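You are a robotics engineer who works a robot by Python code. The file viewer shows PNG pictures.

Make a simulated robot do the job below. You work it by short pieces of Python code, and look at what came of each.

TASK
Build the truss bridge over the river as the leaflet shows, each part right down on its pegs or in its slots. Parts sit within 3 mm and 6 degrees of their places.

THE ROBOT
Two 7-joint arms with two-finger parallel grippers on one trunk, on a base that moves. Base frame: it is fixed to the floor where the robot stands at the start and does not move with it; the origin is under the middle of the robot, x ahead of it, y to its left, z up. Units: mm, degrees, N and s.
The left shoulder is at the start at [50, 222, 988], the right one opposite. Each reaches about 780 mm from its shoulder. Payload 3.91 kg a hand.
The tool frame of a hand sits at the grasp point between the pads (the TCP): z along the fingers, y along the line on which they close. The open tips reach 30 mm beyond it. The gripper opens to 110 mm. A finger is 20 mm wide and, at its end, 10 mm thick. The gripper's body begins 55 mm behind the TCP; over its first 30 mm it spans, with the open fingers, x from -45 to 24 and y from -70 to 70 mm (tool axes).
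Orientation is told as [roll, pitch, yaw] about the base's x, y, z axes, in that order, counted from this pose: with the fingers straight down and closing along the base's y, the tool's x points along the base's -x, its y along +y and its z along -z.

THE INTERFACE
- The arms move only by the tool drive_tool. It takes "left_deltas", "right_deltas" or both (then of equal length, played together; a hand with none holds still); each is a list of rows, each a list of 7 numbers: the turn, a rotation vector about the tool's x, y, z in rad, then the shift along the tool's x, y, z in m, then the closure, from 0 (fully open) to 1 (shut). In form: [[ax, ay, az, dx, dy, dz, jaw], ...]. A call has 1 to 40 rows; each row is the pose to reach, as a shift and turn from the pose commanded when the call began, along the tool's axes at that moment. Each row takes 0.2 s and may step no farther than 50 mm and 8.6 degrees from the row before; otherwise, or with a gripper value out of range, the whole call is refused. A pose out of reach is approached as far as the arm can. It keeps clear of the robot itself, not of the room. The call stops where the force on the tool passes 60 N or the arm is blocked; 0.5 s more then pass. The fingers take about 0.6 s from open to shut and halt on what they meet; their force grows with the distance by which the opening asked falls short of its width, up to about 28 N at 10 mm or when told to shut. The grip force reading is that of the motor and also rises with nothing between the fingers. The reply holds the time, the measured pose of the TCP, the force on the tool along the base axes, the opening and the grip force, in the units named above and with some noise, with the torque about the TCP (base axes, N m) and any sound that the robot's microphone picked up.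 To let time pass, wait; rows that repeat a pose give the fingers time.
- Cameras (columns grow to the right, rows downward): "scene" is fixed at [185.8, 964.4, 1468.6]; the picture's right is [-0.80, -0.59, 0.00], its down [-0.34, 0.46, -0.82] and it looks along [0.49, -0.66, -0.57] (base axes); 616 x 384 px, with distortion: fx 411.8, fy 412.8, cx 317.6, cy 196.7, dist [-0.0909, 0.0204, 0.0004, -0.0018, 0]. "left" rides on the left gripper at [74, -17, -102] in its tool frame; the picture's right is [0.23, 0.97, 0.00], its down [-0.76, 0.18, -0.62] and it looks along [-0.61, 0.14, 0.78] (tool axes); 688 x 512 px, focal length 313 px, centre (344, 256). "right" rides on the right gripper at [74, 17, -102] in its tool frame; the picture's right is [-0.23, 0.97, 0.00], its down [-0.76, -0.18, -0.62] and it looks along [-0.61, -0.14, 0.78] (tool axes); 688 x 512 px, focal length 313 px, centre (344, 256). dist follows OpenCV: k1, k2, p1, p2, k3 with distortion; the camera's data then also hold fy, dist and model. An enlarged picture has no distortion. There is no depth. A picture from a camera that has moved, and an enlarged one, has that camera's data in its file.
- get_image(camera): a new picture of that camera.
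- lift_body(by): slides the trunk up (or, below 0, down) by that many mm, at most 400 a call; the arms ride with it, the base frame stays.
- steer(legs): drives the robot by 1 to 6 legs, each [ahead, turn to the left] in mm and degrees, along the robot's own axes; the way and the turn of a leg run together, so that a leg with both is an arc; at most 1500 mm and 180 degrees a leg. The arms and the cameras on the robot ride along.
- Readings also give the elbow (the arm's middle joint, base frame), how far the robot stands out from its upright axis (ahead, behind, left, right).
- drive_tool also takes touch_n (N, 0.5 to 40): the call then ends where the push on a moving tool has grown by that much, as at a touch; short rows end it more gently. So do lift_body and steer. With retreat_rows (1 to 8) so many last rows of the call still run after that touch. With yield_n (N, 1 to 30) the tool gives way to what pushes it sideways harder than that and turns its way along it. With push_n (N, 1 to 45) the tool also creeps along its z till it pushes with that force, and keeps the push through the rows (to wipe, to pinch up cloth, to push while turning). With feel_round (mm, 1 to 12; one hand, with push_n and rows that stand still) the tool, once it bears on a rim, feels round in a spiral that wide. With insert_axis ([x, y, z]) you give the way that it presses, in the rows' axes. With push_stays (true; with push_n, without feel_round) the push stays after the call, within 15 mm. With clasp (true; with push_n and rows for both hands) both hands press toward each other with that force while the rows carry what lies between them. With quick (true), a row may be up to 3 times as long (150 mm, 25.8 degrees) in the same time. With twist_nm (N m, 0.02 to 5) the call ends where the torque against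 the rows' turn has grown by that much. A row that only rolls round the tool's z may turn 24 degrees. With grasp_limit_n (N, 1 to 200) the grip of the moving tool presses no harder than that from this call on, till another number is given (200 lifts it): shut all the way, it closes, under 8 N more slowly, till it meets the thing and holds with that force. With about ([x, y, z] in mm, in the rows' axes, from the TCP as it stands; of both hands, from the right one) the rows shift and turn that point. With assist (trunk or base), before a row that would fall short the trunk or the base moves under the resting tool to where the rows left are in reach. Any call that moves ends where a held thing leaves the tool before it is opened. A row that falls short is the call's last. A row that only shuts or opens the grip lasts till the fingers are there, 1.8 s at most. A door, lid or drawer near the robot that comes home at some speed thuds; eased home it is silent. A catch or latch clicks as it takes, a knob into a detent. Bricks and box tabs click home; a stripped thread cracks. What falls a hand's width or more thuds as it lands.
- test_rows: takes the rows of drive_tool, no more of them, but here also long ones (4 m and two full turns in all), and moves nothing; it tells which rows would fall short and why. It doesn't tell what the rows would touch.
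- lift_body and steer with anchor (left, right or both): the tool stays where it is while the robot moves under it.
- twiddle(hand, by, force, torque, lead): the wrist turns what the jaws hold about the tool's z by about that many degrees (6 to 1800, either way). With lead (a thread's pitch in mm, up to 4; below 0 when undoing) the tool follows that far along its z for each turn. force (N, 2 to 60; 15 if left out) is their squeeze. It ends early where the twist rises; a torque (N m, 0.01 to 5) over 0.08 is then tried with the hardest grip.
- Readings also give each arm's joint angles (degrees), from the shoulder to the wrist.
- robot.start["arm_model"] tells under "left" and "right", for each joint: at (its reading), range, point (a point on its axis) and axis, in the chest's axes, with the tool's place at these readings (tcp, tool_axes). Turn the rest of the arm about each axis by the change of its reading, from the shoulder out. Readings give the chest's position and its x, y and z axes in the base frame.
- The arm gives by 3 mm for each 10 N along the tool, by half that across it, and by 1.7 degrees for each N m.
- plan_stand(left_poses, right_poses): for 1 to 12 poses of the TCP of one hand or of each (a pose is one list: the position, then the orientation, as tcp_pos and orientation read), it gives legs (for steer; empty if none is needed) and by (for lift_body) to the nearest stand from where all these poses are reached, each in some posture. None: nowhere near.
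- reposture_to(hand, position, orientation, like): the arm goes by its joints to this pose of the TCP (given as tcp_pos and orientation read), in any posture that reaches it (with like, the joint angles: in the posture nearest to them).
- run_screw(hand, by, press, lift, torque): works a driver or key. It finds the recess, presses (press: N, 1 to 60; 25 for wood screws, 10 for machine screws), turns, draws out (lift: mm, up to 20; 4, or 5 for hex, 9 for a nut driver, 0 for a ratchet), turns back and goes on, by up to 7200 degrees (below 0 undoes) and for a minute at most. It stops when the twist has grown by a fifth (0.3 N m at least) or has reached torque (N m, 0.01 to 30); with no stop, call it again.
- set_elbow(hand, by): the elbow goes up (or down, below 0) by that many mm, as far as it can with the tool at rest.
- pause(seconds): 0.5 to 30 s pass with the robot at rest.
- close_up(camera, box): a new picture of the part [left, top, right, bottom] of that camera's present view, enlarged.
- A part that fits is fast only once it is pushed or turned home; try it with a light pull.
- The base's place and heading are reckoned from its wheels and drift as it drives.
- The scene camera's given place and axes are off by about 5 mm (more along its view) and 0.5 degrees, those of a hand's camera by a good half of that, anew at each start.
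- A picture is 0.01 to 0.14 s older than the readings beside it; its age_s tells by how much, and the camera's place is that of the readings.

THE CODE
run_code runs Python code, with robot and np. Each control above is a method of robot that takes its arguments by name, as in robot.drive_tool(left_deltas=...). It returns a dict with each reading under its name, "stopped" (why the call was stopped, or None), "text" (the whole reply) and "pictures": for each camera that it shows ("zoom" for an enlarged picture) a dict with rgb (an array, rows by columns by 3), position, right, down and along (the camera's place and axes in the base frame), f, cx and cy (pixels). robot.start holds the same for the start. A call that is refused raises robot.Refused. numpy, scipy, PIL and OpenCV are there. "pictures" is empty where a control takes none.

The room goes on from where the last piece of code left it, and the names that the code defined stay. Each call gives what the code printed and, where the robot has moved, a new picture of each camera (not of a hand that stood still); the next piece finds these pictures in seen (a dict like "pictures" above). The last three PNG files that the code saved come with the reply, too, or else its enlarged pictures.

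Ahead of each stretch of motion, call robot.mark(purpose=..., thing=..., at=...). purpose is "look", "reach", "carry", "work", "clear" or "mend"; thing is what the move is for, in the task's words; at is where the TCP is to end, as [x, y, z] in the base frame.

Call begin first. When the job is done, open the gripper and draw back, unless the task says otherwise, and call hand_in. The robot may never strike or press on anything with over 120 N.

Request:
begin()

```text
The code runs in /workdir/runs/start0.
time: 0.0
left_tcp_pos: [334.0, 302.3, 1112.9]
left_orientation: [0.0, -0.1, 0.0]
left_wrist_force: [-0.2, -0.3, 0.4]
left_torque: [0.03, 0.0, -0.01]
left_width: 109.9
left_grasp_force: 0.1
left_joint angles: [-5.9, 135.9, 35.7, 93.3, 139.6, -106.2, 28.5]
left_elbow: [88.0, 421.6, 1208.8]
right_tcp_pos: [461.0, -65.4, 1066.9]
right_orientation: [0.1, 0.0, -0.1]
right_wrist_force: [0.9, -0.5, 0.8]
right_torque: [0.01, -0.02, 0.01]
right_width: 110.3
right_grasp_force: 0.1
right_joint angles: [117.8, 13.7, -80.4, 64.9, -70.5, 115.2, -122.0]
right_elbow: [309.9, -270.0, 1124.4]
trunk travel left (down, up): [-230.0, 252.0]
robot x, y, heading: [1.5, 1.7, -0.2]
stands out: [508.0, 293.0, 495.0, 341.0]
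chest position: [0.9, -0.7, 988.4]
chest axes: [[1.0, 0.0, 0.0], [0.0, 1.0, 0.0], [0.0, 0.0, 1.0]]
at 0 s; pictures: scene, right, left
```

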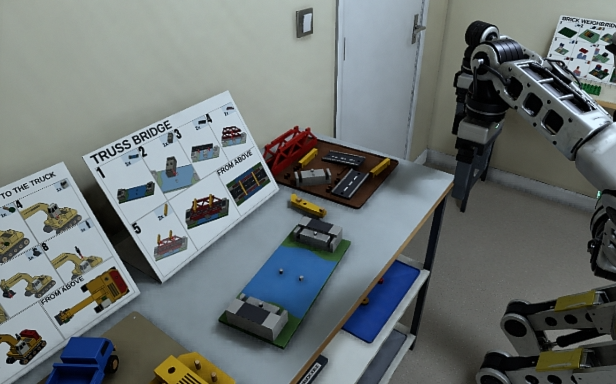

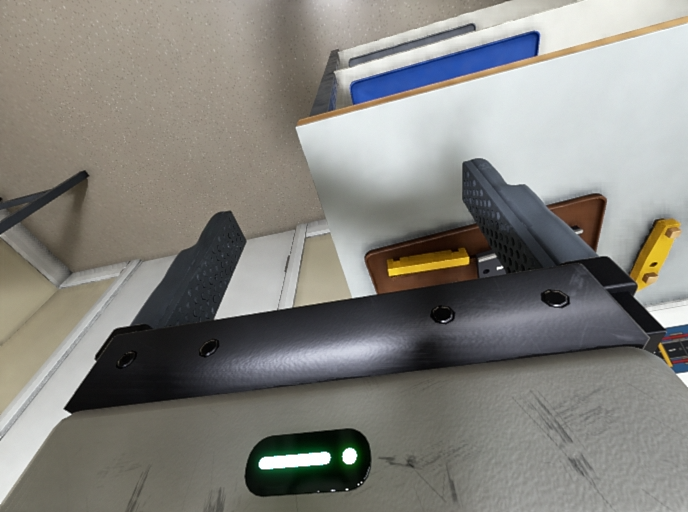

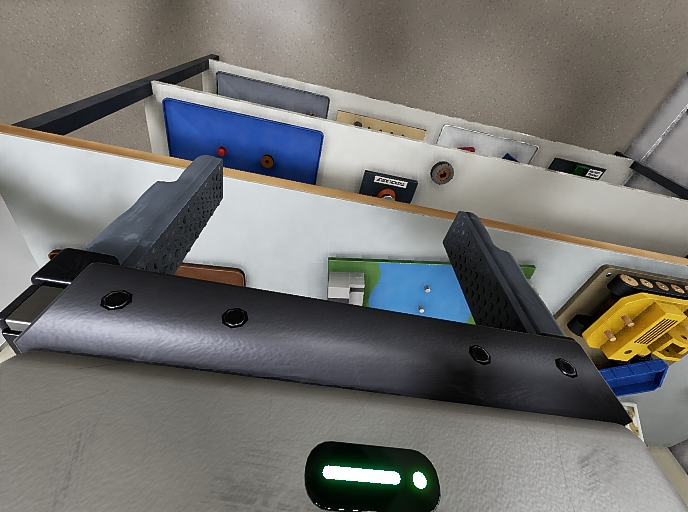

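```python
from PIL import Image
def save(p,name):
    Image.fromarray(p['rgb']).save(name)
def cu(cam,box,name):
    r=robot.close_up(camera=cam,box=box)
    p=r['pictures']['zoom']; save(p,name); return p
p=cu('scene',[75,85,285,290],'a.png'); print(p['rgb'].shape, {k:v for k,v in p.items() if k!='rgb'})
p=cu('scene',[255,110,405,225],'b.png')
p=cu('scene',[205,205,365,355],'c.png')
print(robot.start.keys())
print(robot.start['arm_model'])
```

```text
(385, 616, 3) {'position': array([ 185.8,  964.4, 1468.6]), 'right': array([-0.8047, -0.5936,  0.    ]), 'down': array([-0.3376,  0.4577, -0.8225]), 'along': array([ 0.4883, -0.6619, -0.5688]), 'f': 749.1, 'cx': 565.9, 'cy': 210.0, 'age_s': 0.031}
dict_keys(['stopped', 'text', 'time', 'left_tcp_pos', 'left_orientation', 'left_wrist_force', 'left_torque', 'left_width', 'left_grasp_force', 'left_joint angles', 'left_elbow', 'right_tcp_pos', 'right_orientation', 'right_wrist_force', 'right_torque', 'right_width', 'right_grasp_force', 'right_joint angles', 'right_elbow', 'trunk travel left (down, up)', 'robot x, y, heading', 'stands out', 'chest position', 'chest axes', 'pictures', 'arm_model'])
{'left': {'at': [-5.85, 135.92, 35.68, 93.27, 139.65, -106.21, 28.53], 'range': [[-66.0, 170.0], [-23.0, 147.0], [-147.0, 147.0], [2.0, 144.0], [-164.0, 164.0], [-115.0, 115.0], [-172.0, 172.0]], 'point': [[50.0, 157.8, 0.0], [50.0, 222.2, 0.0], [56.5, 284.4, 63.8], [88.8, 420.9, 219.1], [169.0, 392.1, 259.5], [334.2, 302.4, 314.2], [334.3, 302.4, 259.2]], 'axis': [[0.0, -1.0, 0.0], [0.9948, 0.0, -0.102], [-0.0732, -0.6957, -0.7146], [0.5227, 0.5835, -0.6216], [-0.8438, 0.458, -0.2796], [-0.477, -0.8789, -0.0001], [-0.0004, 0.0001, 1.0]], 'slides': [False, False, False, False, False, False, False], 'tcp': [334.3, 302.4, 124.2], 'tool_axes':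 [[-1.0, -0.0008, -0.0004], [-0.0008, 1.0, -0.0001], [0.0004, -0.0001, -1.0]]}, 'right': {'at': [117.84, 13.67, -80.37, 64.9, -70.51, 115.16, -122.04], 'range': [[-66.0, 170.0], [-23.0, 147.0], [-147.0, 147.0], [2.0, 144.0], [-164.0, 164.0], [-115.0, 115.0], [-172.0, 172.0]], 'point': [[50.0, -157.8, 0.0], [50.0, -222.2, 0.0], [126.7, -243.3, 40.5], [308.2, -273.4, 140.2], [367.0, -215.1, 185.4], [461.0, -64.9, 268.7], [461.0, -64.9, 213.7]], 'axis': [[0.0, -1.0, 0.0], [0.4671, 0.0, -0.8842], [0.8592, -0.2364, 0.4538], [-0.4955, -0.1626, 0.8533], [0.4803, 0.7672, 0.4251], [-0.8476, 0.5306, 0.0], [0.0, -0.0001, -1.0]], 'slides': [False, False, False, False, False, False, False], 'tcp': [461.0, -64.9, 78.7], 'tool_axes': [[-1.0, 0.0001, 0.0], [0.0001, 1.0, -0.0001], [0.0, -0.0001, -1.0]]}}
at 0 s; pictures: a.png, b.png, c.png
```

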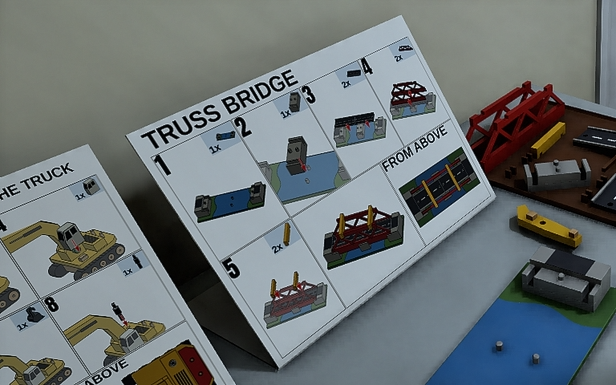

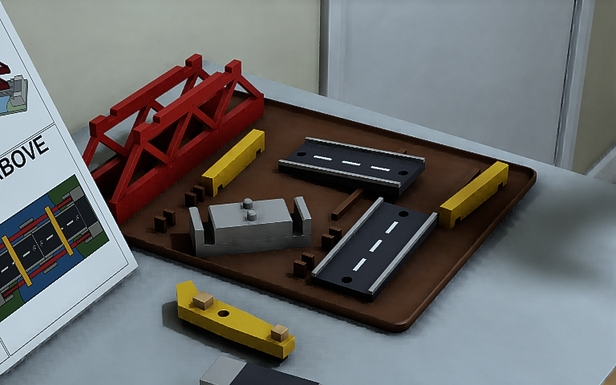

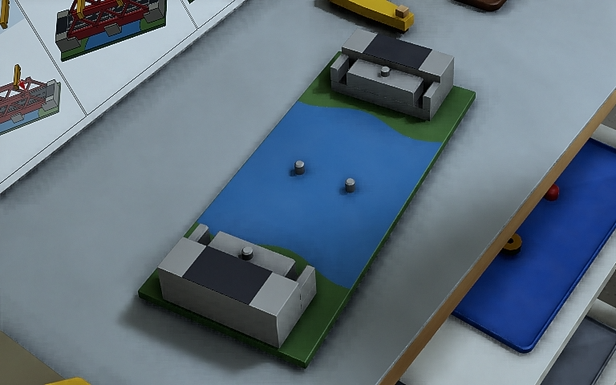

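```python
p=cu('scene',[135,130,215,200],'a.png')
p=cu('scene',[180,100,260,170],'b.png')
p=cu('scene',[125,195,205,265],'c.png')
```

```text
at 0 s; pictures: a.png, b.png, c.png
```

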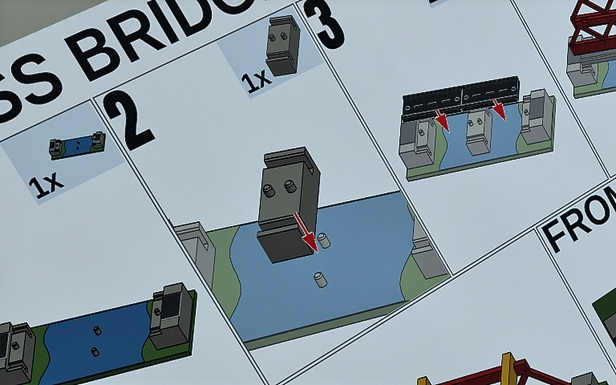

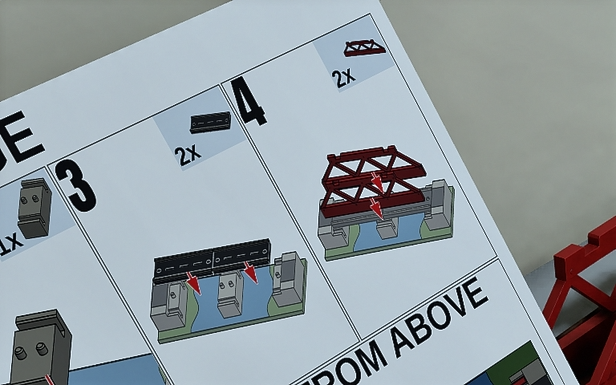

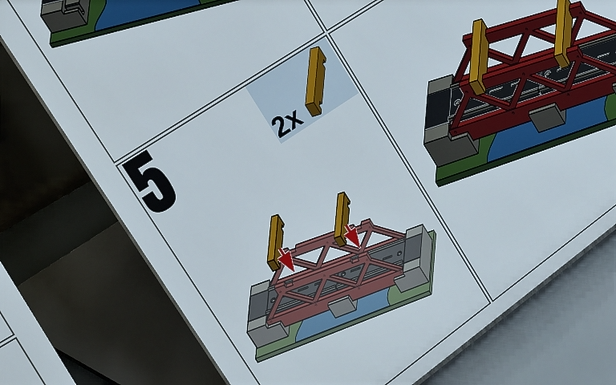

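```python
p=cu('scene',[175,182,241,237],'a.png')
p=cu('scene',[215,150,285,210],'b.png')
p=cu('scene',[92,155,172,215],'c.png')
```

```text
at 0 s; pictures: a.png, b.png, c.png
```

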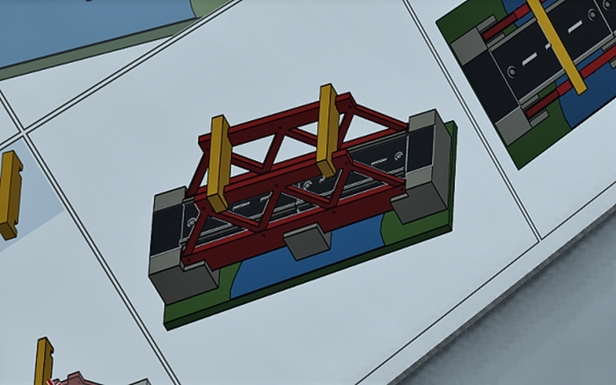

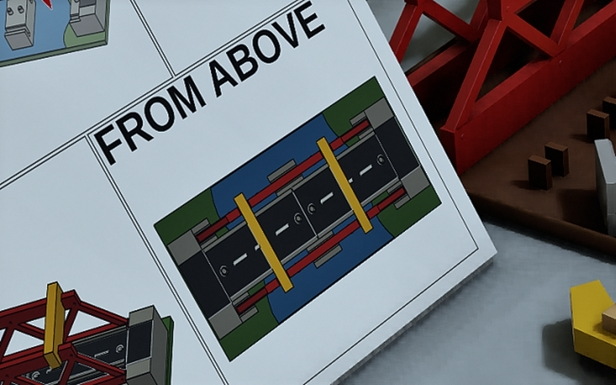

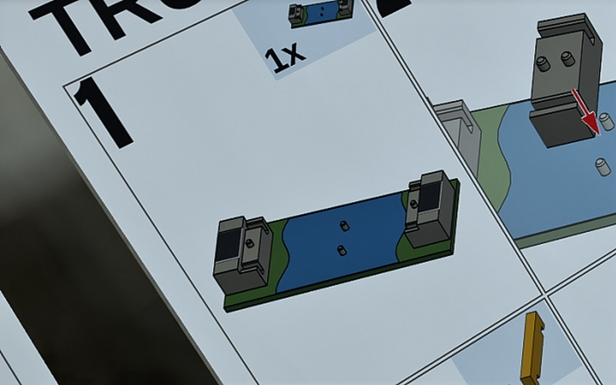

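```python
Z={}
Z['pier']=cu('scene',[285,155,345,195],'a.png')
Z['truss']=cu('scene',[255,118,335,183],'b.png')
Z['deck']=cu('scene',[315,142,400,205],'c.png')
for k,p in Z.items(): print(k,p['f'],p['cx'],p['cy'])
```

```text
pier 3961.7 333.1 401.1
truss 2431.0 442.0 465.6
deck 2505.9 63.3 334.1
at 0 s; pictures: a.png, b.png, c.png
```

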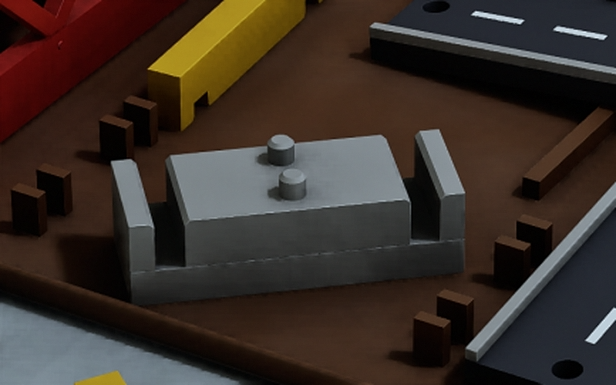

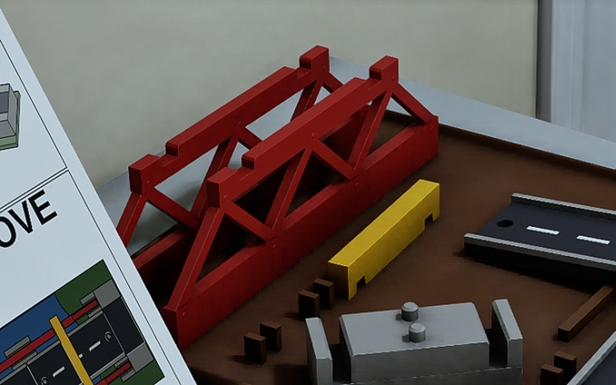

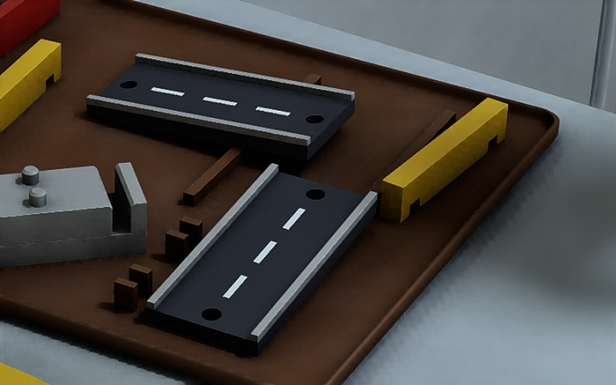

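```python
Z['ab1']=cu('scene',[285,210,355,260],'a.png')
Z['ab2']=cu('scene',[215,285,300,352],'b.png')
Z['pegs']=cu('scene',[262,255,322,295],'c.png')
for k,p in Z.items(): print(k,p['f'],p['cx'],p['cy'])
```

```text
pier 3961.7 333.1 401.1
truss 2431.0 442.0 465.6
deck 2505.9 63.3 334.1
ab1 3168.0 289.1 -102.5
ab2 2293.6 647.4 -492.8
pegs 3926.9 553.3 -556.0
at 0 s; pictures: a.png, b.png, c.png
```

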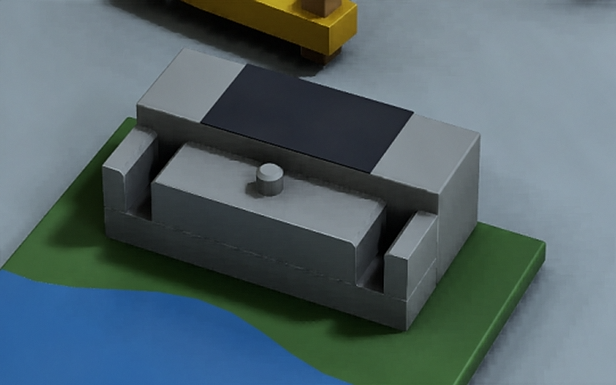

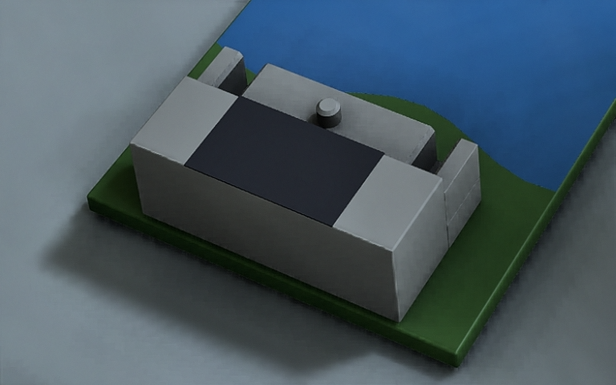

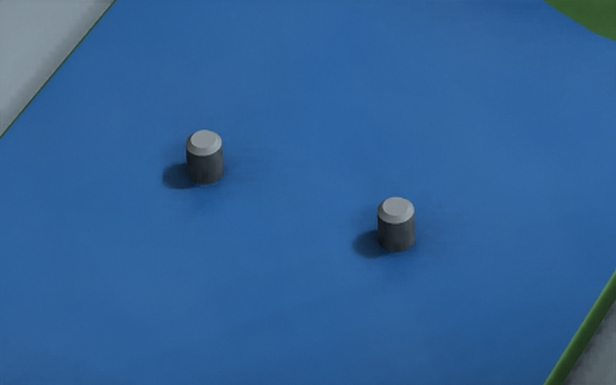

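```python
def ray(p,u,v):
    d=np.array(p['along'])+np.array(p['right'])*(u-p['cx'])/p['f']+np.array(p['down'])*(v-p['cy'])/p.get('fy',p['f'])
    return np.array(p['position'],float),d/np.linalg.norm(d)
def onz(p,u,v,z):
    o,d=ray(p,u,v); return o+d*(z-o[2])/d[2]
def proj(p,X):
    X=np.array(X,float)-p['position']
    z=X@p['along']
    return np.stack([p['cx']+p['f']*(X@p['right'])/z,p['cy']+p['f']*(X@p['down'])/z],-1)
def tri(*obs):
    A=np.zeros((3,3));b=np.zeros(3);R=[]
    for p,u,v in obs:
        o,d=ray(p,u,v);M=np.eye(3)-np.outer(d,d);A+=M;b+=M@o;R.append((o,M))
    X=np.linalg.solve(A,b)
    return X,[round(float(np.linalg.norm(M@(X-o))),2) for o,M in R]
np.set_printoptions(precision=2,suppress=True,linewidth=160)
Z['L0']=cu('left',[380,250,480,325],'a.png')
Z['L1']=cu('left',[310,240,410,315],'b.png')
Z['R0']=cu('right',[350,180,688,330],'c.png')
for k in ['L0','L1','R0']: p=Z[k];print(k,p['rgb'].shape,p['f'],p['cx'],p['cy'],p['position'])
```

```text
L0 (512, 688, 3) 2136.9 -243.1 41.0 [ 259.7  284.7 1214. ]
L1 (512, 688, 3) 2136.9 234.8 109.2 [ 259.7  284.7 1214. ]
R0 (512, 688, 3) 637.2 -12.2 258.0 [ 386.6  -47.5 1169.4]
at 0 s; pictures: a.png, b.png, c.png
```

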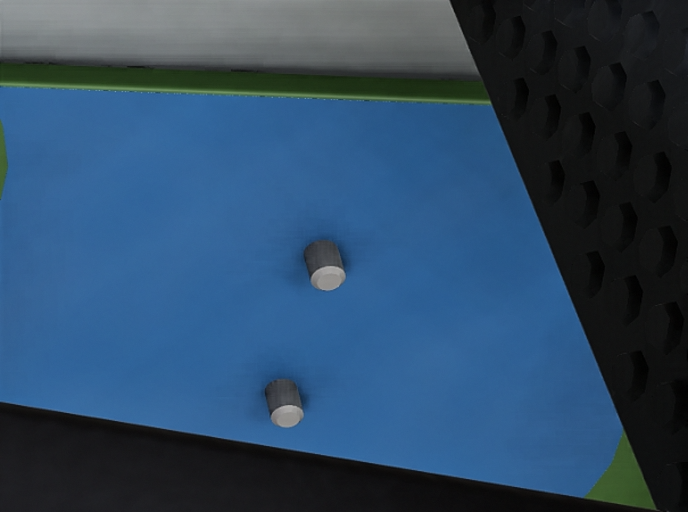

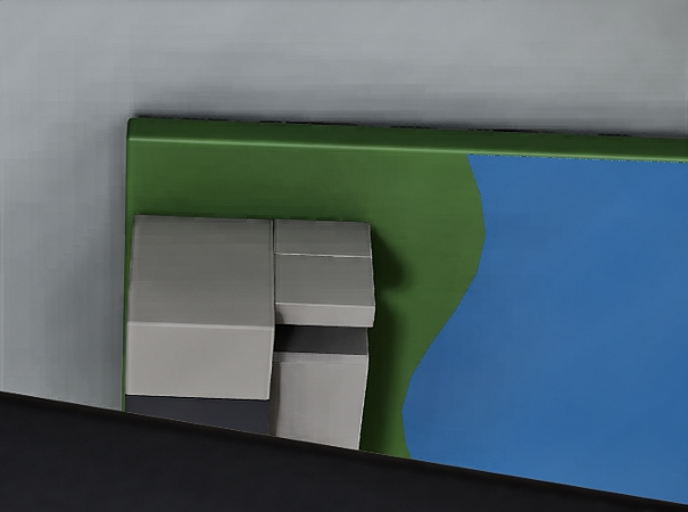

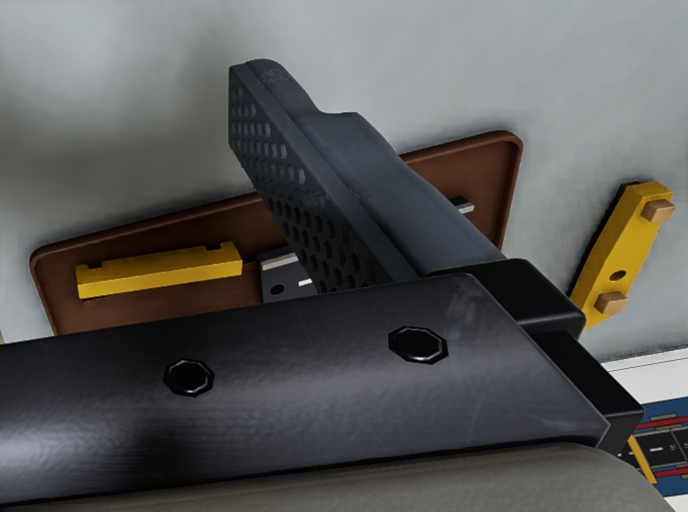

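```python
print(tri((Z['pegs'],395,207),(Z['L0'],328,281)))
print(tri((Z['pegs'],204,140),(Z['L0'],286,418)))
print('plate corner',tri((Z['ab1'],545,241),(Z['L1'],128,138)))
print('abut corner',tri((Z['ab1'],480,133),(Z['L1'],128,323)))
print('abut corner2',tri((Z['ab1'],438,194),(Z['L1'],274,325)))
print('abut bottom',tri((Z['ab1'],406,331),(Z['L1'],370,223)))
print('deck hole',tri((Z['deck'],315,194),(Z['R0'],278,289)))
print('beam',tri((Z['deck'],506,104),(Z['R0'],78,283)),tri((Z['deck'],402,187),(Z['R0'],241,260)))
```

```text
(array([574.78, 498.15, 852.88]), [3.76, 3.76])
(array([621.67, 506.7 , 852.8 ]), [4.15, 4.15])
plate corner (array([559.  , 331.3 , 840.32]), [3.5, 3.5])
abut corner (array([580.06, 337.28, 876.63]), [3.91, 3.91])
abut corner2 (array([573.91, 368.36, 876.56]), [3.52, 3.52])
abut bottom (array([569.29, 390.56, 842.09]), [3.73, 3.73])
deck hole (array([696.46,  76.04, 850.98]), [5.46, 5.46])
beam (array([662.52, -51.57, 851.85]), [4.13, 4.13]) (array([663.72,  51.07, 853.87]), [5.0, 5.0])
at 0 s; pictures: none, as the robot has not moved
```

```python
import cv2
full=cu('scene',[0,0,616,384],'a.png'); Z['full']=full
print(full['f'],full['cx'],full['cy'])
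def ortho(p,z,xr,yr,s=2.0,grid=50):
    # top view: x up, y left
    xs=np.arange(xr[1],xr[0],-1/s); ys=np.arange(yr[1],yr[0],-1/s)
    X,Y=np.meshgrid(xs,ys,indexing='ij')
    P=np.stack([X,Y,np.full_like(X,z)],-1)
    uv=proj(p,P).astype(np.float32)
    im=cv2.remap(p['rgb'],uv[...,0],uv[...,1],cv2.INTER_CUBIC)
    im=np.ascontiguousarray(im)
    if grid:
        for x in np.arange(np.ceil(xr[0]/grid)*grid,xr[1],grid):
            r=int((xr[1]-x)*s); cv2.line(im,(0,r),(12,r),(255,255,0),1); cv2.putText(im,'%d'%x,(14,r+4),0,0.4,(255,255,0),1)
            for y in np.arange(np.ceil(yr[0]/grid)*grid,yr[1],grid):
                c=int((yr[1]-y)*s); cv2.circle(im,(c,r),1,(0,255,0),-1)
        for y in np.arange(np.ceil(yr[0]/grid)*grid,yr[1],grid):
            c=int((yr[1]-y)*s); cv2.line(im,(c,0),(c,12),(255,255,0),1); cv2.putText(im,'%d'%y,(c-12,24),0,0.4,(255,255,0),1)
    return im
Image.fromarray(ortho(full,834,(350,1150),(-300,950),0.9)).save('b.png')
Z['tray']=cu('scene',[255,110,405,225],'x.png')
Image.fromarray(ortho(Z['tray'],837,(600,1020),(-150,330),2)).save('c.png')
Image.fromarray(full['rgb']).save('a.png')
```

```text
384.8 316.5 197.5
at 0 s; pictures: x.png, c.png, a.png
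```

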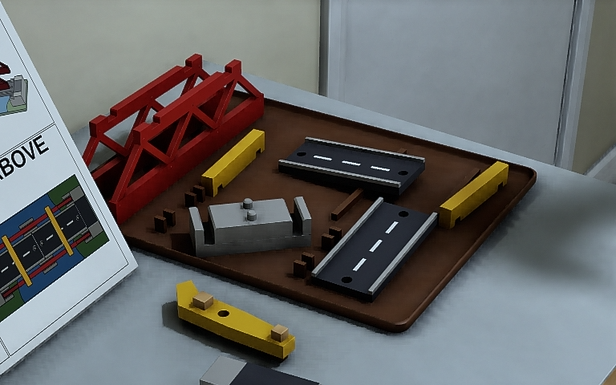

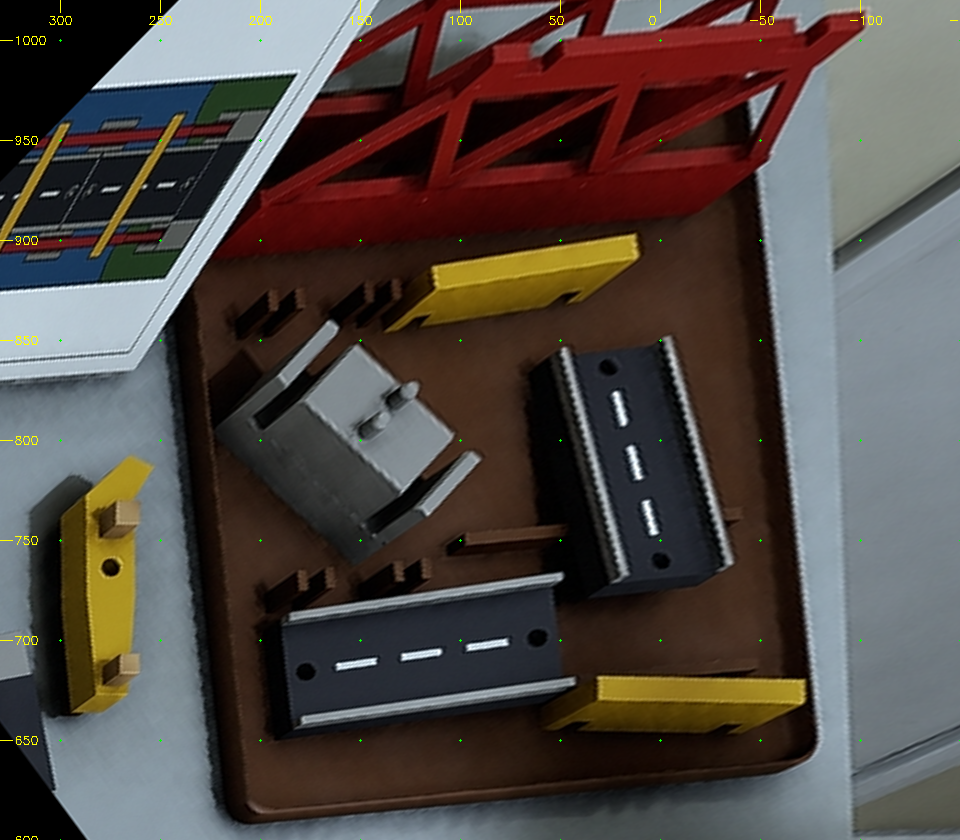

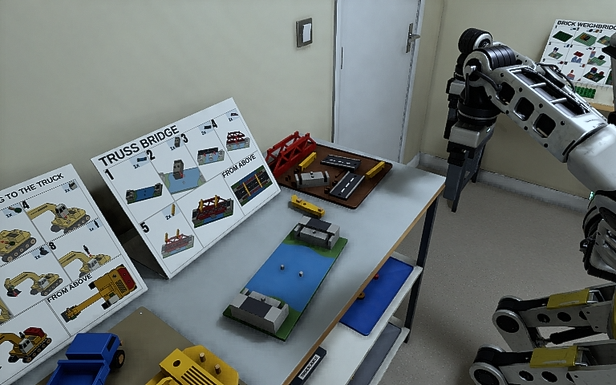

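View /workdir/runs/start0/b.png

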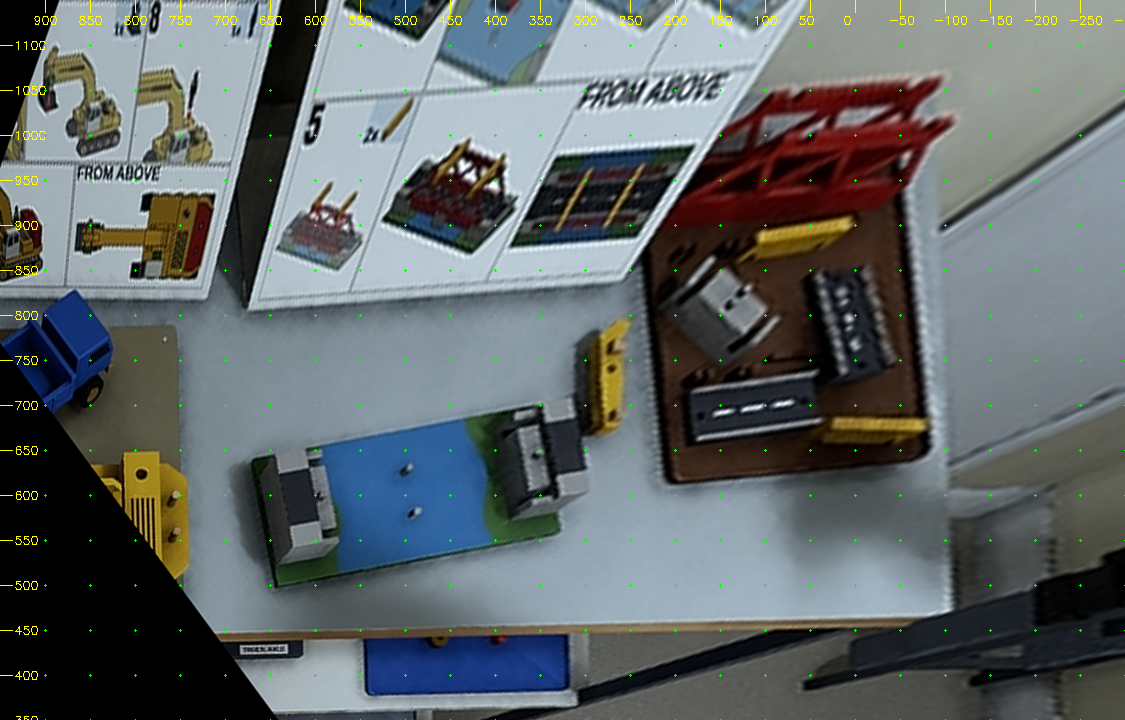

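```python
def ps(**k):
    try:
        r=robot.plan_stand(**k); return r['text']
    except robot.Refused as e: return 'REF '+str(e)
for yaw in (95,-85):
    t2=[945,105,900,0,0,yaw]; b=[560,495,930,0,0,yaw+5]
    print(yaw,'L t2',ps(left_poses=[t2]))
    print(yaw,'R t2',ps(right_poses=[t2]))
    print(yaw,'L both',ps(left_poses=[t2,b]))
    print(yaw,'R both',ps(right_poses=[t2,b]))
p=cu('scene',[456,264,616,384],'a.png')
p=cu('scene',[400,0,616,290],'b.png')
for y in (50,100,150):
    o,d=ray(full,493,325); print(o+d*(y-o[1])/d[1])
    o,d=ray(full,472,375); print(o+d*(y-o[1])/d[1])
```

```text
95 L t2 legs: [[0.0, -36.9], [750.0, 0.0], [0.0, 36.9]]
by: 0.0
95 R t2 legs: [[0.0, -33.7], [811.2, 0.0], [0.0, 123.7]]
by: 100.0
95 L both legs: None
by: None
95 R both legs: None
by: None
-85 L t2 legs: [[0.0, -36.9], [750.0, 0.0], [0.0, 36.9]]
by: 0.0
-85 R t2 legs: [[0.0, -33.7], [811.2, 0.0], [0.0, 123.7]]
by: 100.0
-85 L both legs: None
by: None
-85 R both legs: None
by: None
[194.38  50.   485.48]
[195.58  50.   213.21]
[193.91 100.   539.24]
[195.05 100.   281.86]
[193.44 150.   592.99]
[194.51 150.   350.5 ]
at 0 s; pictures: scene, a.png, b.png
```

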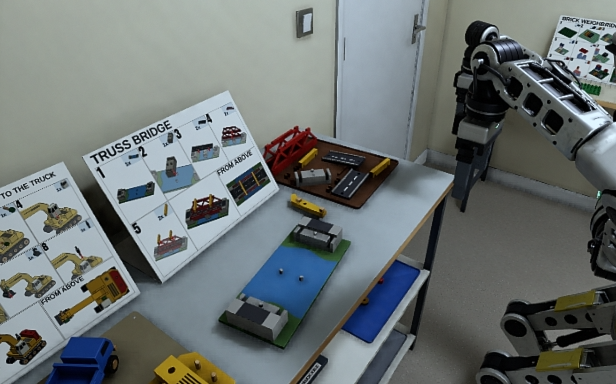

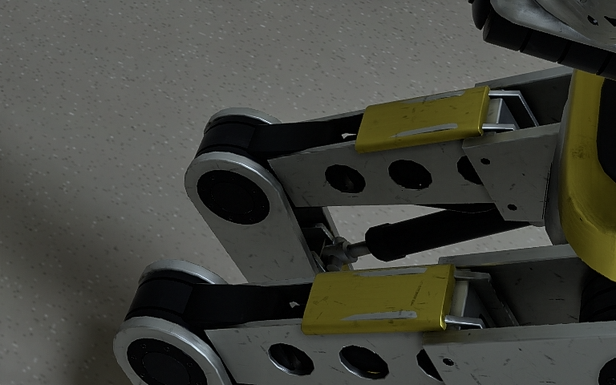

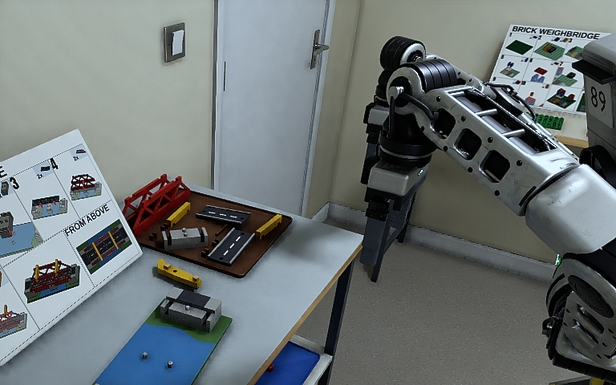

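```python
def stand(legs):
    x=y=h=0.0
    for a,t in legs:
        if abs(t)<1e-6: x+=a*np.cos(np.radians(h)); y+=a*np.sin(np.radians(h))
        else:
            R=a/np.radians(t); h2=h+t
            x+=R*(np.sin(np.radians(h2))-np.sin(np.radians(h))); y+=-R*(np.cos(np.radians(h2))-np.cos(np.radians(h))); h=h2
    return np.array([x,y,h])
def ps(**k):
    try:
        r=robot.plan_stand(**k)
        return (None if r['legs'] is None else stand(r['legs']), r['by'])
    except robot.Refused as e: return 'REF '+str(e)
import time
t=time.time()
for x in (620,660,700,740,780,820,860,900):
    print(x,'L',ps(left_poses=[[x,450,900,0,0,0]]),'R',ps(right_poses=[[x,450,900,0,0,0]]),time.time()-t)
```

```text
620 L (array([149.95,  75.09,   0.  ]), 0.0) R (array([150.  , 375.02,  15.  ]), 0.0) 0.8127439022064209
660 L (array([149.98, 149.98,   0.  ]), 100.0) R (array([149.71, 450.05,  15.  ]), 0.0) 1.7743873596191406
700 L (array([149.98, 149.98, -15.  ]), 0.0) R (array([150.  , 375.02,  30.  ]), 100.0) 2.8350327014923096
740 L (array([149.98, 149.98, -30.  ]), 0.0) R (array([149.71, 450.05,  30.  ]), 100.0) 3.5159053802490234
780 L (array([150.03, 224.96, -30.  ]), 100.0) R (array([150.18, 299.9 ,  60.  ]), 100.0) 4.172819137573242
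820 L (array([150.18, 299.9 , -60.  ]), 0.0) R (array([149.71, 450.05,  60.  ]), 0.0) 4.963623046875
860 L (array([150.  , 375.02, -60.  ]), 100.0) R (array([149.71, 450.05,  60.  ]), 100.0) 5.804668188095093
900 L (array([150.18, 299.9 , -60.  ]), 100.0) R (array([149.71, 450.05,  60.  ]), 100.0) 6.36644983291626
at 0 s; pictures: scene
```

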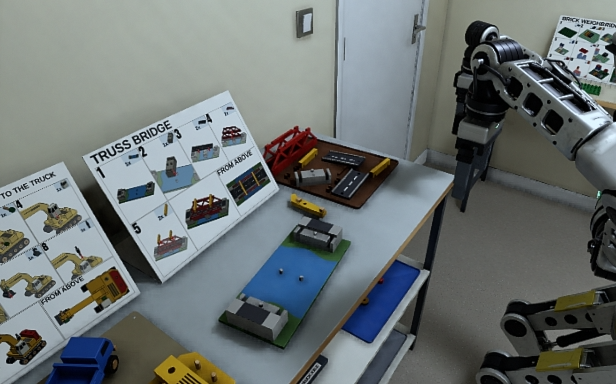

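```python
Z['sf']=cu('scene',[430,165,510,220],'a.png')
Z['Rf1']=cu('right',[180,190,280,265],'b.png')
Z['Rf2']=cu('right',[435,140,535,215],'c.png')
for s in (-1,1):
    P=[[461+a,-65.4+s*b,1036.9] for a in(-10,10) for b in (55,65)]
    print(proj(Z['sf'],P)); print(proj(Z['Rf1' if s<0 else 'Rf2'],P))
```

```text
[[ 356.61 -375.18]
 [ 365.17 -383.35]
 [ 305.49 -387.2 ]
 [ 314.28 -395.22]]
[[333.73 158.38]
 [206.11 185.49]
 [450.36 376.8 ]
 [331.07 400.07]]
[[ 255.14 -278.3 ]
 [ 245.2  -268.8 ]
 [ 201.38 -292.09]
 [ 191.17 -282.77]]
[[170.03 164.71]
 [331.28 130.46]
 [170.47 433.08]
 [318.47 404.2 ]]
at 0 s; pictures: a.png, b.png, c.png
```

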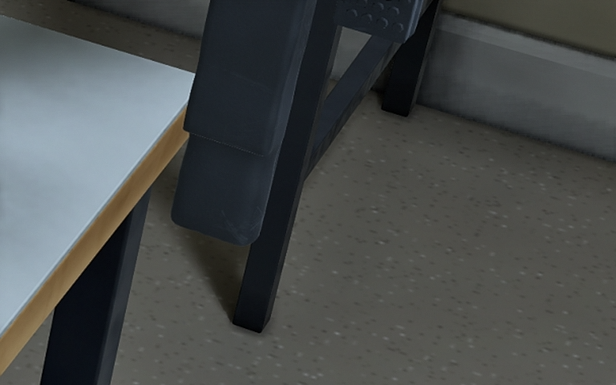

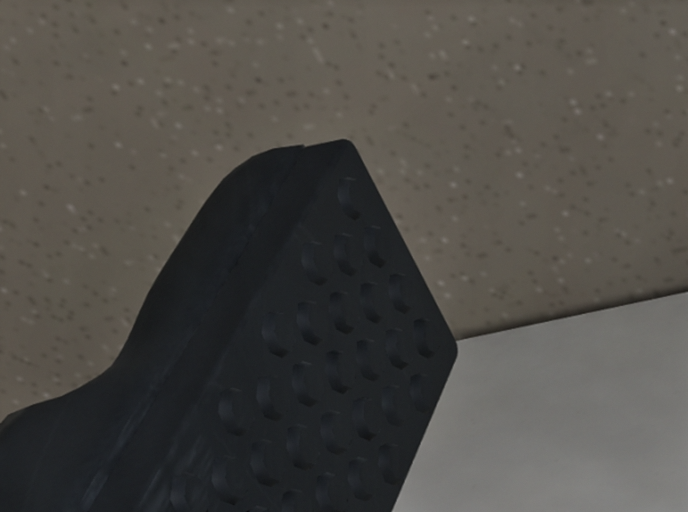

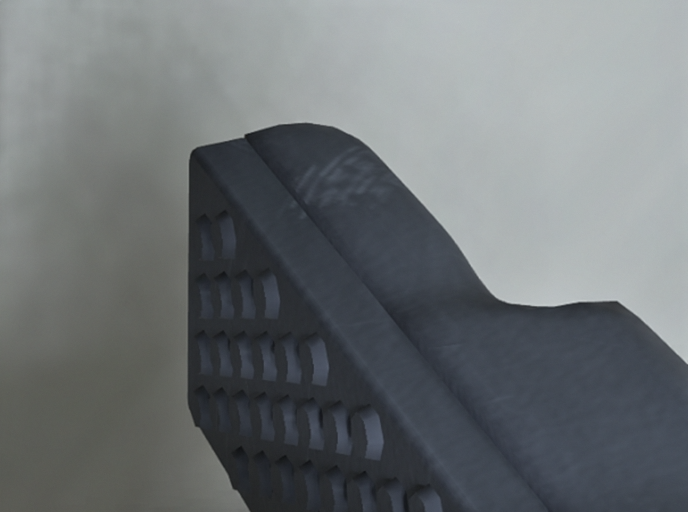

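```python
Z['sf2']=cu('scene',[425,100,505,150],'a.png')
Z['Lf1']=cu('left',[160,140,260,215],'b.png')
Z['Lf2']=cu('left',[415,195,515,270],'c.png')
for s in (-1,1):
    P=[[461+a,-65.4+s*b,1036.9] for a in(-10,10) for b in (55,65)]
    print('R in scene',proj(Z['sf2'],P).tolist())
    P=[[334.2+a,302.3+s*b,1082.9] for a in(-10,10) for b in (55,65)]
    print('L in scene',proj(Z['sf'],P)); print(proj(Z['Lf1' if s<0 else 'Lf2'],P))
```

```text
R in scene [[393.9347736084966, 90.04770075443139], [403.05413399976703, 81.34086655511328], [339.4656782554156, 77.2409574809559], [348.8297259003608, 68.68716929834375]]
L in scene [[409.78   8.01]
 [421.57  -6.99]
 [336.02 -14.02]
 [348.29 -28.65]]
[[458.59 174.62]
 [295.99 139.59]
 [457.98 444.1 ]
 [308.81 414.57]]
R in scene [[285.8124334792582, 193.2789854450432], [275.2129206706653, 203.39901543161], [228.51826933054178, 178.58822431863973], [217.64934952111935, 188.51666993839126]]
L in scene [[265.1  192.01]
 [250.42 210.69]
 [185.68 165.11]
 [170.44 183.26]]
[[305.64 141.17]
 [433.95 168.81]
 [187.64 359.68]
 [307.55 383.41]]
at 0 s; pictures: a.png, b.png, c.png
```

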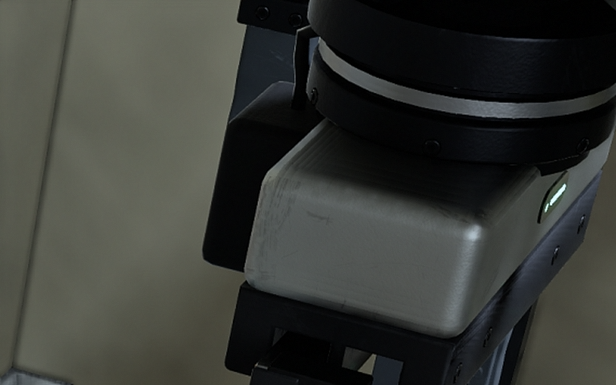

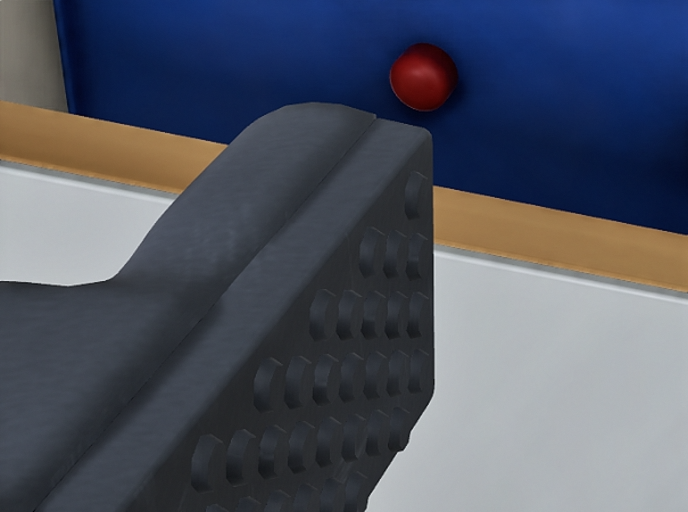

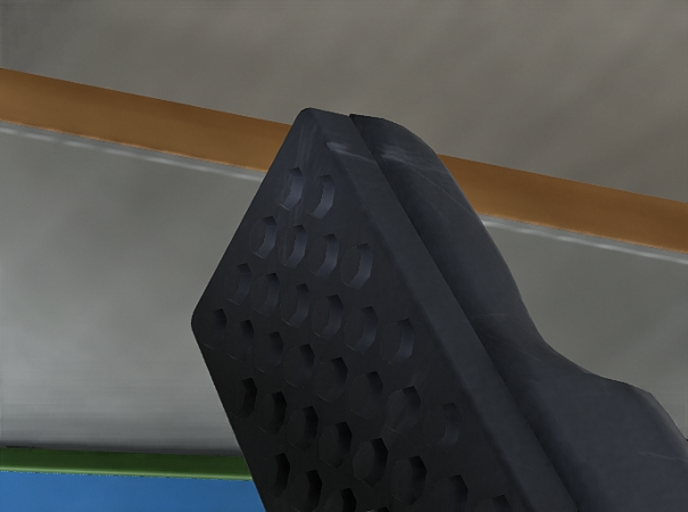

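```python
Z['R1']=cu('right',[380,220,510,318],'a.png')
Z['R2']=cu('right',[560,205,688,300],'b.png')
Z['beam1']=cu('scene',[340,148,404,188],'c.png')
```

```text
at 0 s; pictures: a.png, b.png, c.png
```

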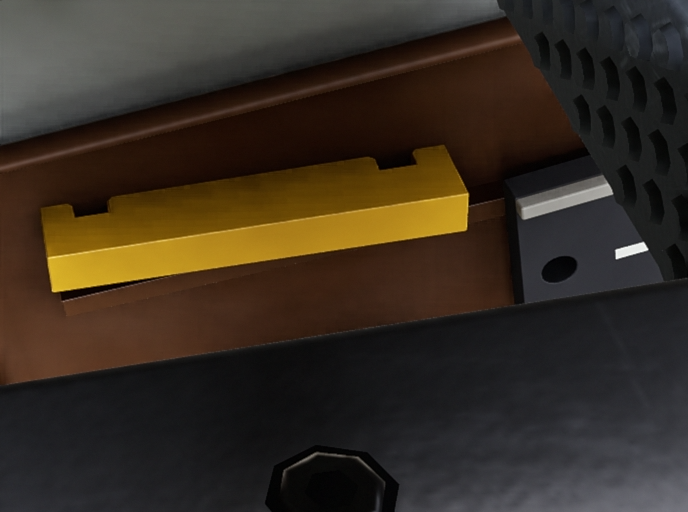

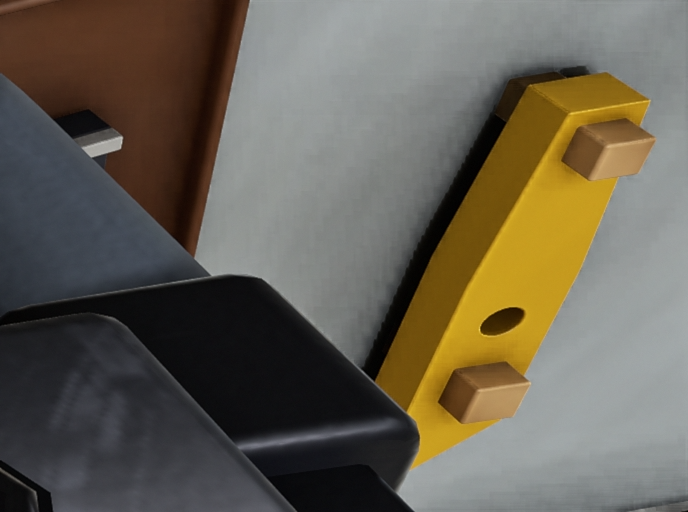

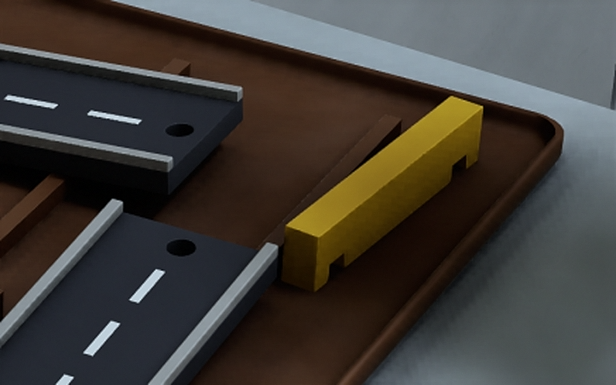

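```python
Z['yel']=cu('scene',[280,183,344,223],'a.png')
Z['tr1']=cu('scene',[256,135,320,178],'b.png')
Z['tr2']=cu('scene',[275,120,339,160],'c.png')
```

```text
at 0 s; pictures: a.png, b.png, c.png
```

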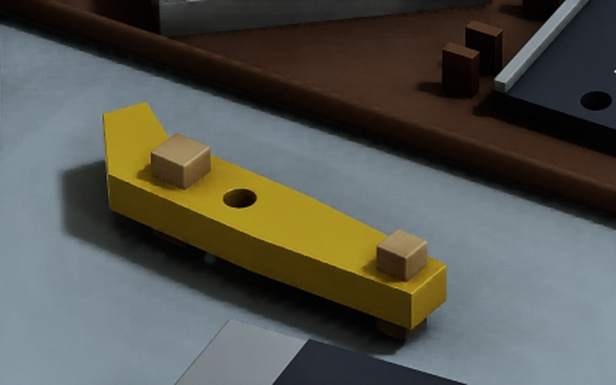

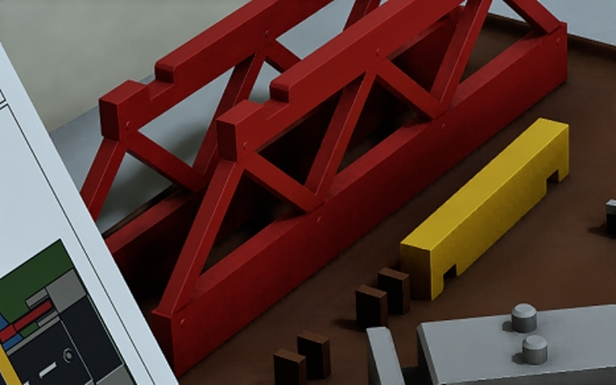

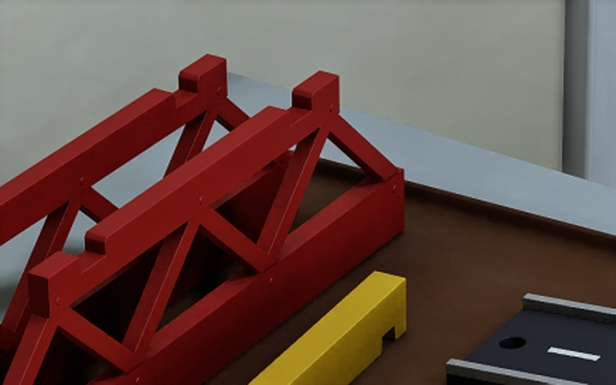

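```python
from scipy.spatial.transform import Rotation as Rot
from scipy.optimize import least_squares
R0=np.diag([-1.,1,-1])
def Rtool(o): return Rot.from_euler('xyz',o,degrees=True).as_matrix()@R0
def camR(p): 
    M=np.stack([p['right'],p['down'],p['along']],1); U,_,Vt=np.linalg.svd(M); return U@Vt
def corr(p,c):
    R=camR(p); q=dict(p); q['position']=np.array(p['position'])+R@c[:3]
    R2=R@Rot.from_rotvec(np.radians(c[3:6])).as_matrix()
    q['right'],q['down'],q['along']=R2.T; return q
which=lambda k:'L' if k[0]=='L' else 'R' if k[0]=='R' else 'S'
pts0={
'pegN':[('pegs',395,207),('L0',328,281)],'pegF':[('pegs',204,140),('L0',286,418)],
'pc':[('ab1',545,241),('L1',128,138)],'a1':[('ab1',480,133),('L1',128,323)],'a2':[('ab1',438,194),('L1',274,325)],'a3':[('ab1',406,331),('L1',370,223)],
'a4':[('ab1',414,112),('L1',126,394)],'a5':[('ab1',370,174),('L1',270,400)],
'bA':[('beam1',451,96),('R1',52,292)],'bB':[('beam1',483,107),('R1',48,257)],'bC':[('beam1',317,238),('R1',468,193)],'bD':[('beam1',286,224),('R1',467,230)],
'bE':[('beam1',478,161),('R1',41,208)],'bF':[('beam1',314,292),('R1',444,145)],'dh':[('beam1',181,247),('R1',559,269)],
'yh':[('yel',240,198),('R2',502,321)],'y1':[('yel',446,266),('R2',568,113)],'y2':[('yel',412,293),('R2',650,100)]}
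names=list(pts0)
X0=np.array([tri(*[(Z[k],u,v) for k,u,v in pts0[n]])[0] for n in names])
TL=np.array([334.2,302.3,1112.9]);TR=np.array([461,-65.2,1066.9])
def res(x):
    C={'S':x[0:6],'L':x[6:12],'R':x[12:18]}; X=x[18:].reshape(-1,3); r=[]
    for i,n in enumerate(names):
        for k,u,v in pts0[n]: r+=list((proj(corr(Z[k],C[which(k)]),X[i])-(u,v))/1.2)
    for k,T,P,uv in [('Rf1',TR,(-10,-55,-30),(349,138)),('Rf1',TR,(10,-55,-30),(460,352)),('Rf2',TR,(-10,55,-30),(189,149)),('Rf2',TR,(10,55,-30),(188,412)),
        ('Lf1',TL,(-10,-55,-30),(433,130)),('Lf1',TL,(10,-55,-30),(435,400)),('Lf2',TL,(-10,55,-30),(304,105)),('Lf2',TL,(10,55,-30),(189,324)),
        ('sf',TL,(-10,65,-30),(257,249)),('sf',TL,(10,65,-30),(168,221))]:
        r+=list((proj(corr(Z[k],C[which(k)]),T+P)-uv)/6)
    r+=list(x[0:3]/5)+list(x[3:6]/0.5)+list(x[6:9]/2.5)+list(x[9:12]/0.3)+list(x[12:15]/2.5)+list(x[15:18]/0.3)
    g=lambda n:X[names.index(n)]
    r+=[(g('pegN')[2]-g('pegF')[2])/0.2,(g('bB')[2]-g('bC')[2])/0.2,(g('bA')[2]-g('bD')[2])/0.2,(g('bE')[2]-g('bF')[2])/0.2]
    return np.array(r)
s=least_squares(res,np.r_[np.zeros(18),X0.ravel()])
print(s.cost,s.x[:18].reshape(3,6)); print(res(s.x)[-42:])
for n,X in zip(names,s.x[18:].reshape(-1,3)): print(n,X)
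CS,CL,CR=s.x[:18].reshape(3,6)
cov=np.linalg.inv(s.jac.T@s.jac); print(np.sqrt(np.diag(cov))[:24])
```

```text
8.314973870284332 [[-1.   -4.59 -0.1   0.48  0.05  0.37]
 [ 1.08  1.83  1.87 -0.24 -0.09 -0.12]
 [-0.63  1.55  0.2   0.08 -0.05 -0.25]]
[-0.22 -0.43  0.43  0.7  -0.03 -0.59 -0.16  0.71  0.29 -0.7   0.22  0.37  0.19 -0.2  -0.63  0.52 -0.81 -0.35  0.65 -0.21 -0.2  -0.92 -0.02  0.96  0.09  0.74
  0.43  0.73  0.75 -0.82 -0.31 -0.39 -0.25  0.62  0.08  0.26 -0.16 -0.84 -0.05  0.2  -0.34  0.02]
pegN [575.94 495.16 862.3 ]
pegF [622.53 503.71 862.31]
pc [558.62 330.96 852.25]
a1 [579.45 336.77 887.78]
a2 [573.63 367.27 887.21]
a3 [569.5  389.07 853.09]
a4 [600.41 340.58 888.31]
a5 [594.82 371.74 888.14]
bA [671.36 -53.42 864.1 ]
bB [659.86 -52.95 863.62]
bC [662.09  48.2  863.58]
bD [673.29  47.86 864.17]
bE [659.59 -52.64 844.56]
bF [661.85  48.04 844.55]
dh [695.29  71.96 860.3 ]
yh [730.53 281.44 860.04]
y1 [668.3  273.72 859.47]
y2 [668.14 289.2  859.94]
[2.71 2.04 4.4  0.15 0.15 0.18 0.78 0.56 0.53 0.19 0.26 0.13 0.82 0.67 0.56 0.23 0.27 0.12 1.94 1.56 2.51 2.23 1.66 2.53]
at 0 s; pictures: none, as the robot has not moved
```

```python
S=lambda k:corr(Z[k],CS)
def hgt(p,u,v,xy):
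    o,d=ray(p,u,v); t=((np.array(xy[:2])-o[:2])@d[:2])/(d[:2]@d[:2]); return o+d*t
zt=845.5
a=onz(S('tr1'),567,80,zt); b=onz(S('tr1'),175,379,zt); print('truss1 near face bottom',a,b,np.linalg.norm(a-b))
print('chord h',hgt(S('tr1'),567,23,a),hgt(S('tr1'),171,319,b))
def onplane(p,u,v,P,n):
    o,d=ray(p,u,v); return o+d*((P-o)@n)/(d@n)
e=(b-a)/np.linalg.norm(b-a); n=np.array([e[1],-e[0],0]); print('dir',np.degrees(np.arctan2(e[1],e[0])))
for k,u,v in [('tr1',236,124),('tr1',260,105),('tr1',288,87),('tr1',288,101),('tr2',339,76),('tr2',311,97),('tr2',286,113)]:
    P=onplane(S(k),u,v,a,n); print(P,(P-(a+b)/2)@e)
ztop=P[2]
for k,u,v in [('tr1',217,118),('tr1',236,124),('tr2',339,76),('tr2',319,70),('tr1',99,98),('tr1',117,103),('tr2',226,60),('tr2',207,54)]: print('top',onz(S(k),u,v,ztop))
print('pier')
a=onz(S('pier'),131,305,zt); b=onz(S('pier'),464,271,zt); print(a,b,np.linalg.norm(a-b))
print(hgt(S('pier'),128,227,a),hgt(S('pier'),465,194,b),hgt(S('pier'),465,239,b))
zp=hgt(S('pier'),465,194,b)[2]
for u,v in [(111,161),(128,227),(465,194),(438,129),(186,221),(409,200),(153,227),(443,197)]: print(onz(S('pier'),u,v,zp))
print('table edge',onz(S('sf'),183,110,843),onz(S('sf'),0,338,843), onz(S('full'),300,372,843))
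L=corr(robot.start['pictures']['left'],CL); R=corr(robot.start['pictures']['right'],CR)
print(onz(L,0,132,843),onz(L,687,262,843),onz(R,296,126,843),onz(R,687,25,843))
for P,nm in ((L,'L'),(R,'R')): print(nm,[onz(P,u,0,0).round() for u in (0,172,344,516,687)])
print([onz(S('full'),u,383,0).round() for u in (420,470,520,615)])
```

```text
truss1 near face bottom [922.36 -32.51 845.5 ] [899.79 214.66 845.5 ] 248.20005739634067
chord h [922.25 -32.59 868.99] [899.64 214.52 868.18]
dir 95.2190405275335
[903.57 173.21 920.01] 82.47984849474311
[904.81 159.7  920.83] 68.9130349174244
[906.26 143.8  920.34] 52.94349535381023
[906.22 144.22 915.39] 53.364209787212225
[918.67   7.93 920.01] -83.4860277410537
[917.08  25.29 919.45] -66.05485566420072
[915.7   40.48 919.92] -50.80092222299061
top [911.41 173.49 919.92]
top [903.68 173.09 919.92]
top [918.78   7.78 919.92]
top [927.02   7.89 919.92]
top [952.07 185.3  919.92]
top [944.88 184.51 919.92]
top [957.05  19.65 919.92]
top [965.2   19.6  919.92]
pier
[812.77 213.73 845.5 ] [744.35 141.62 845.5 ] 99.40425792498289
[812.75 213.71 872.25] [744.41 141.66 872.1 ] [744.23 141.54 856.64]
[840.26 187.34 872.1 ]
[812.91 213.51 872.1 ]
[744.41 141.66 872.1 ]
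[772.33 115.43 872.1 ]
[801.35 201.13 872.1 ]
[755.74 153.96 872.1 ]
[807.05 209.3  872.1 ]
[748.66 146.8  872.1 ]
table edge [466.94 -81.52 843.  ] [463.11 113.69 843.  ] [440.84 671.25 843.  ]
[465.92 -75.89 843.  ] [441.3  868.49 843.  ] [ 468.39 -117.55  843.  ] [463.72 228.3  843.  ]
L [array([ 491., -728.,    0.]), array([ 372., -224.,   -0.]), array([253., 280.,   0.]), array([135., 781.,   0.]), array([  17., 1279.,    0.])]
R [array([  150., -1023.,     0.]), array([ 262., -535.,    0.]), array([373., -49.,   0.]), array([484., 435.,   0.]), array([594., 916.,   0.])]
[array([364.,  37.,   0.]), array([204., -80.,   0.]), array([  43., -197.,    0.]), array([-261., -418.,    0.])]
at 0 s; pictures: none, as the robot has not moved
```

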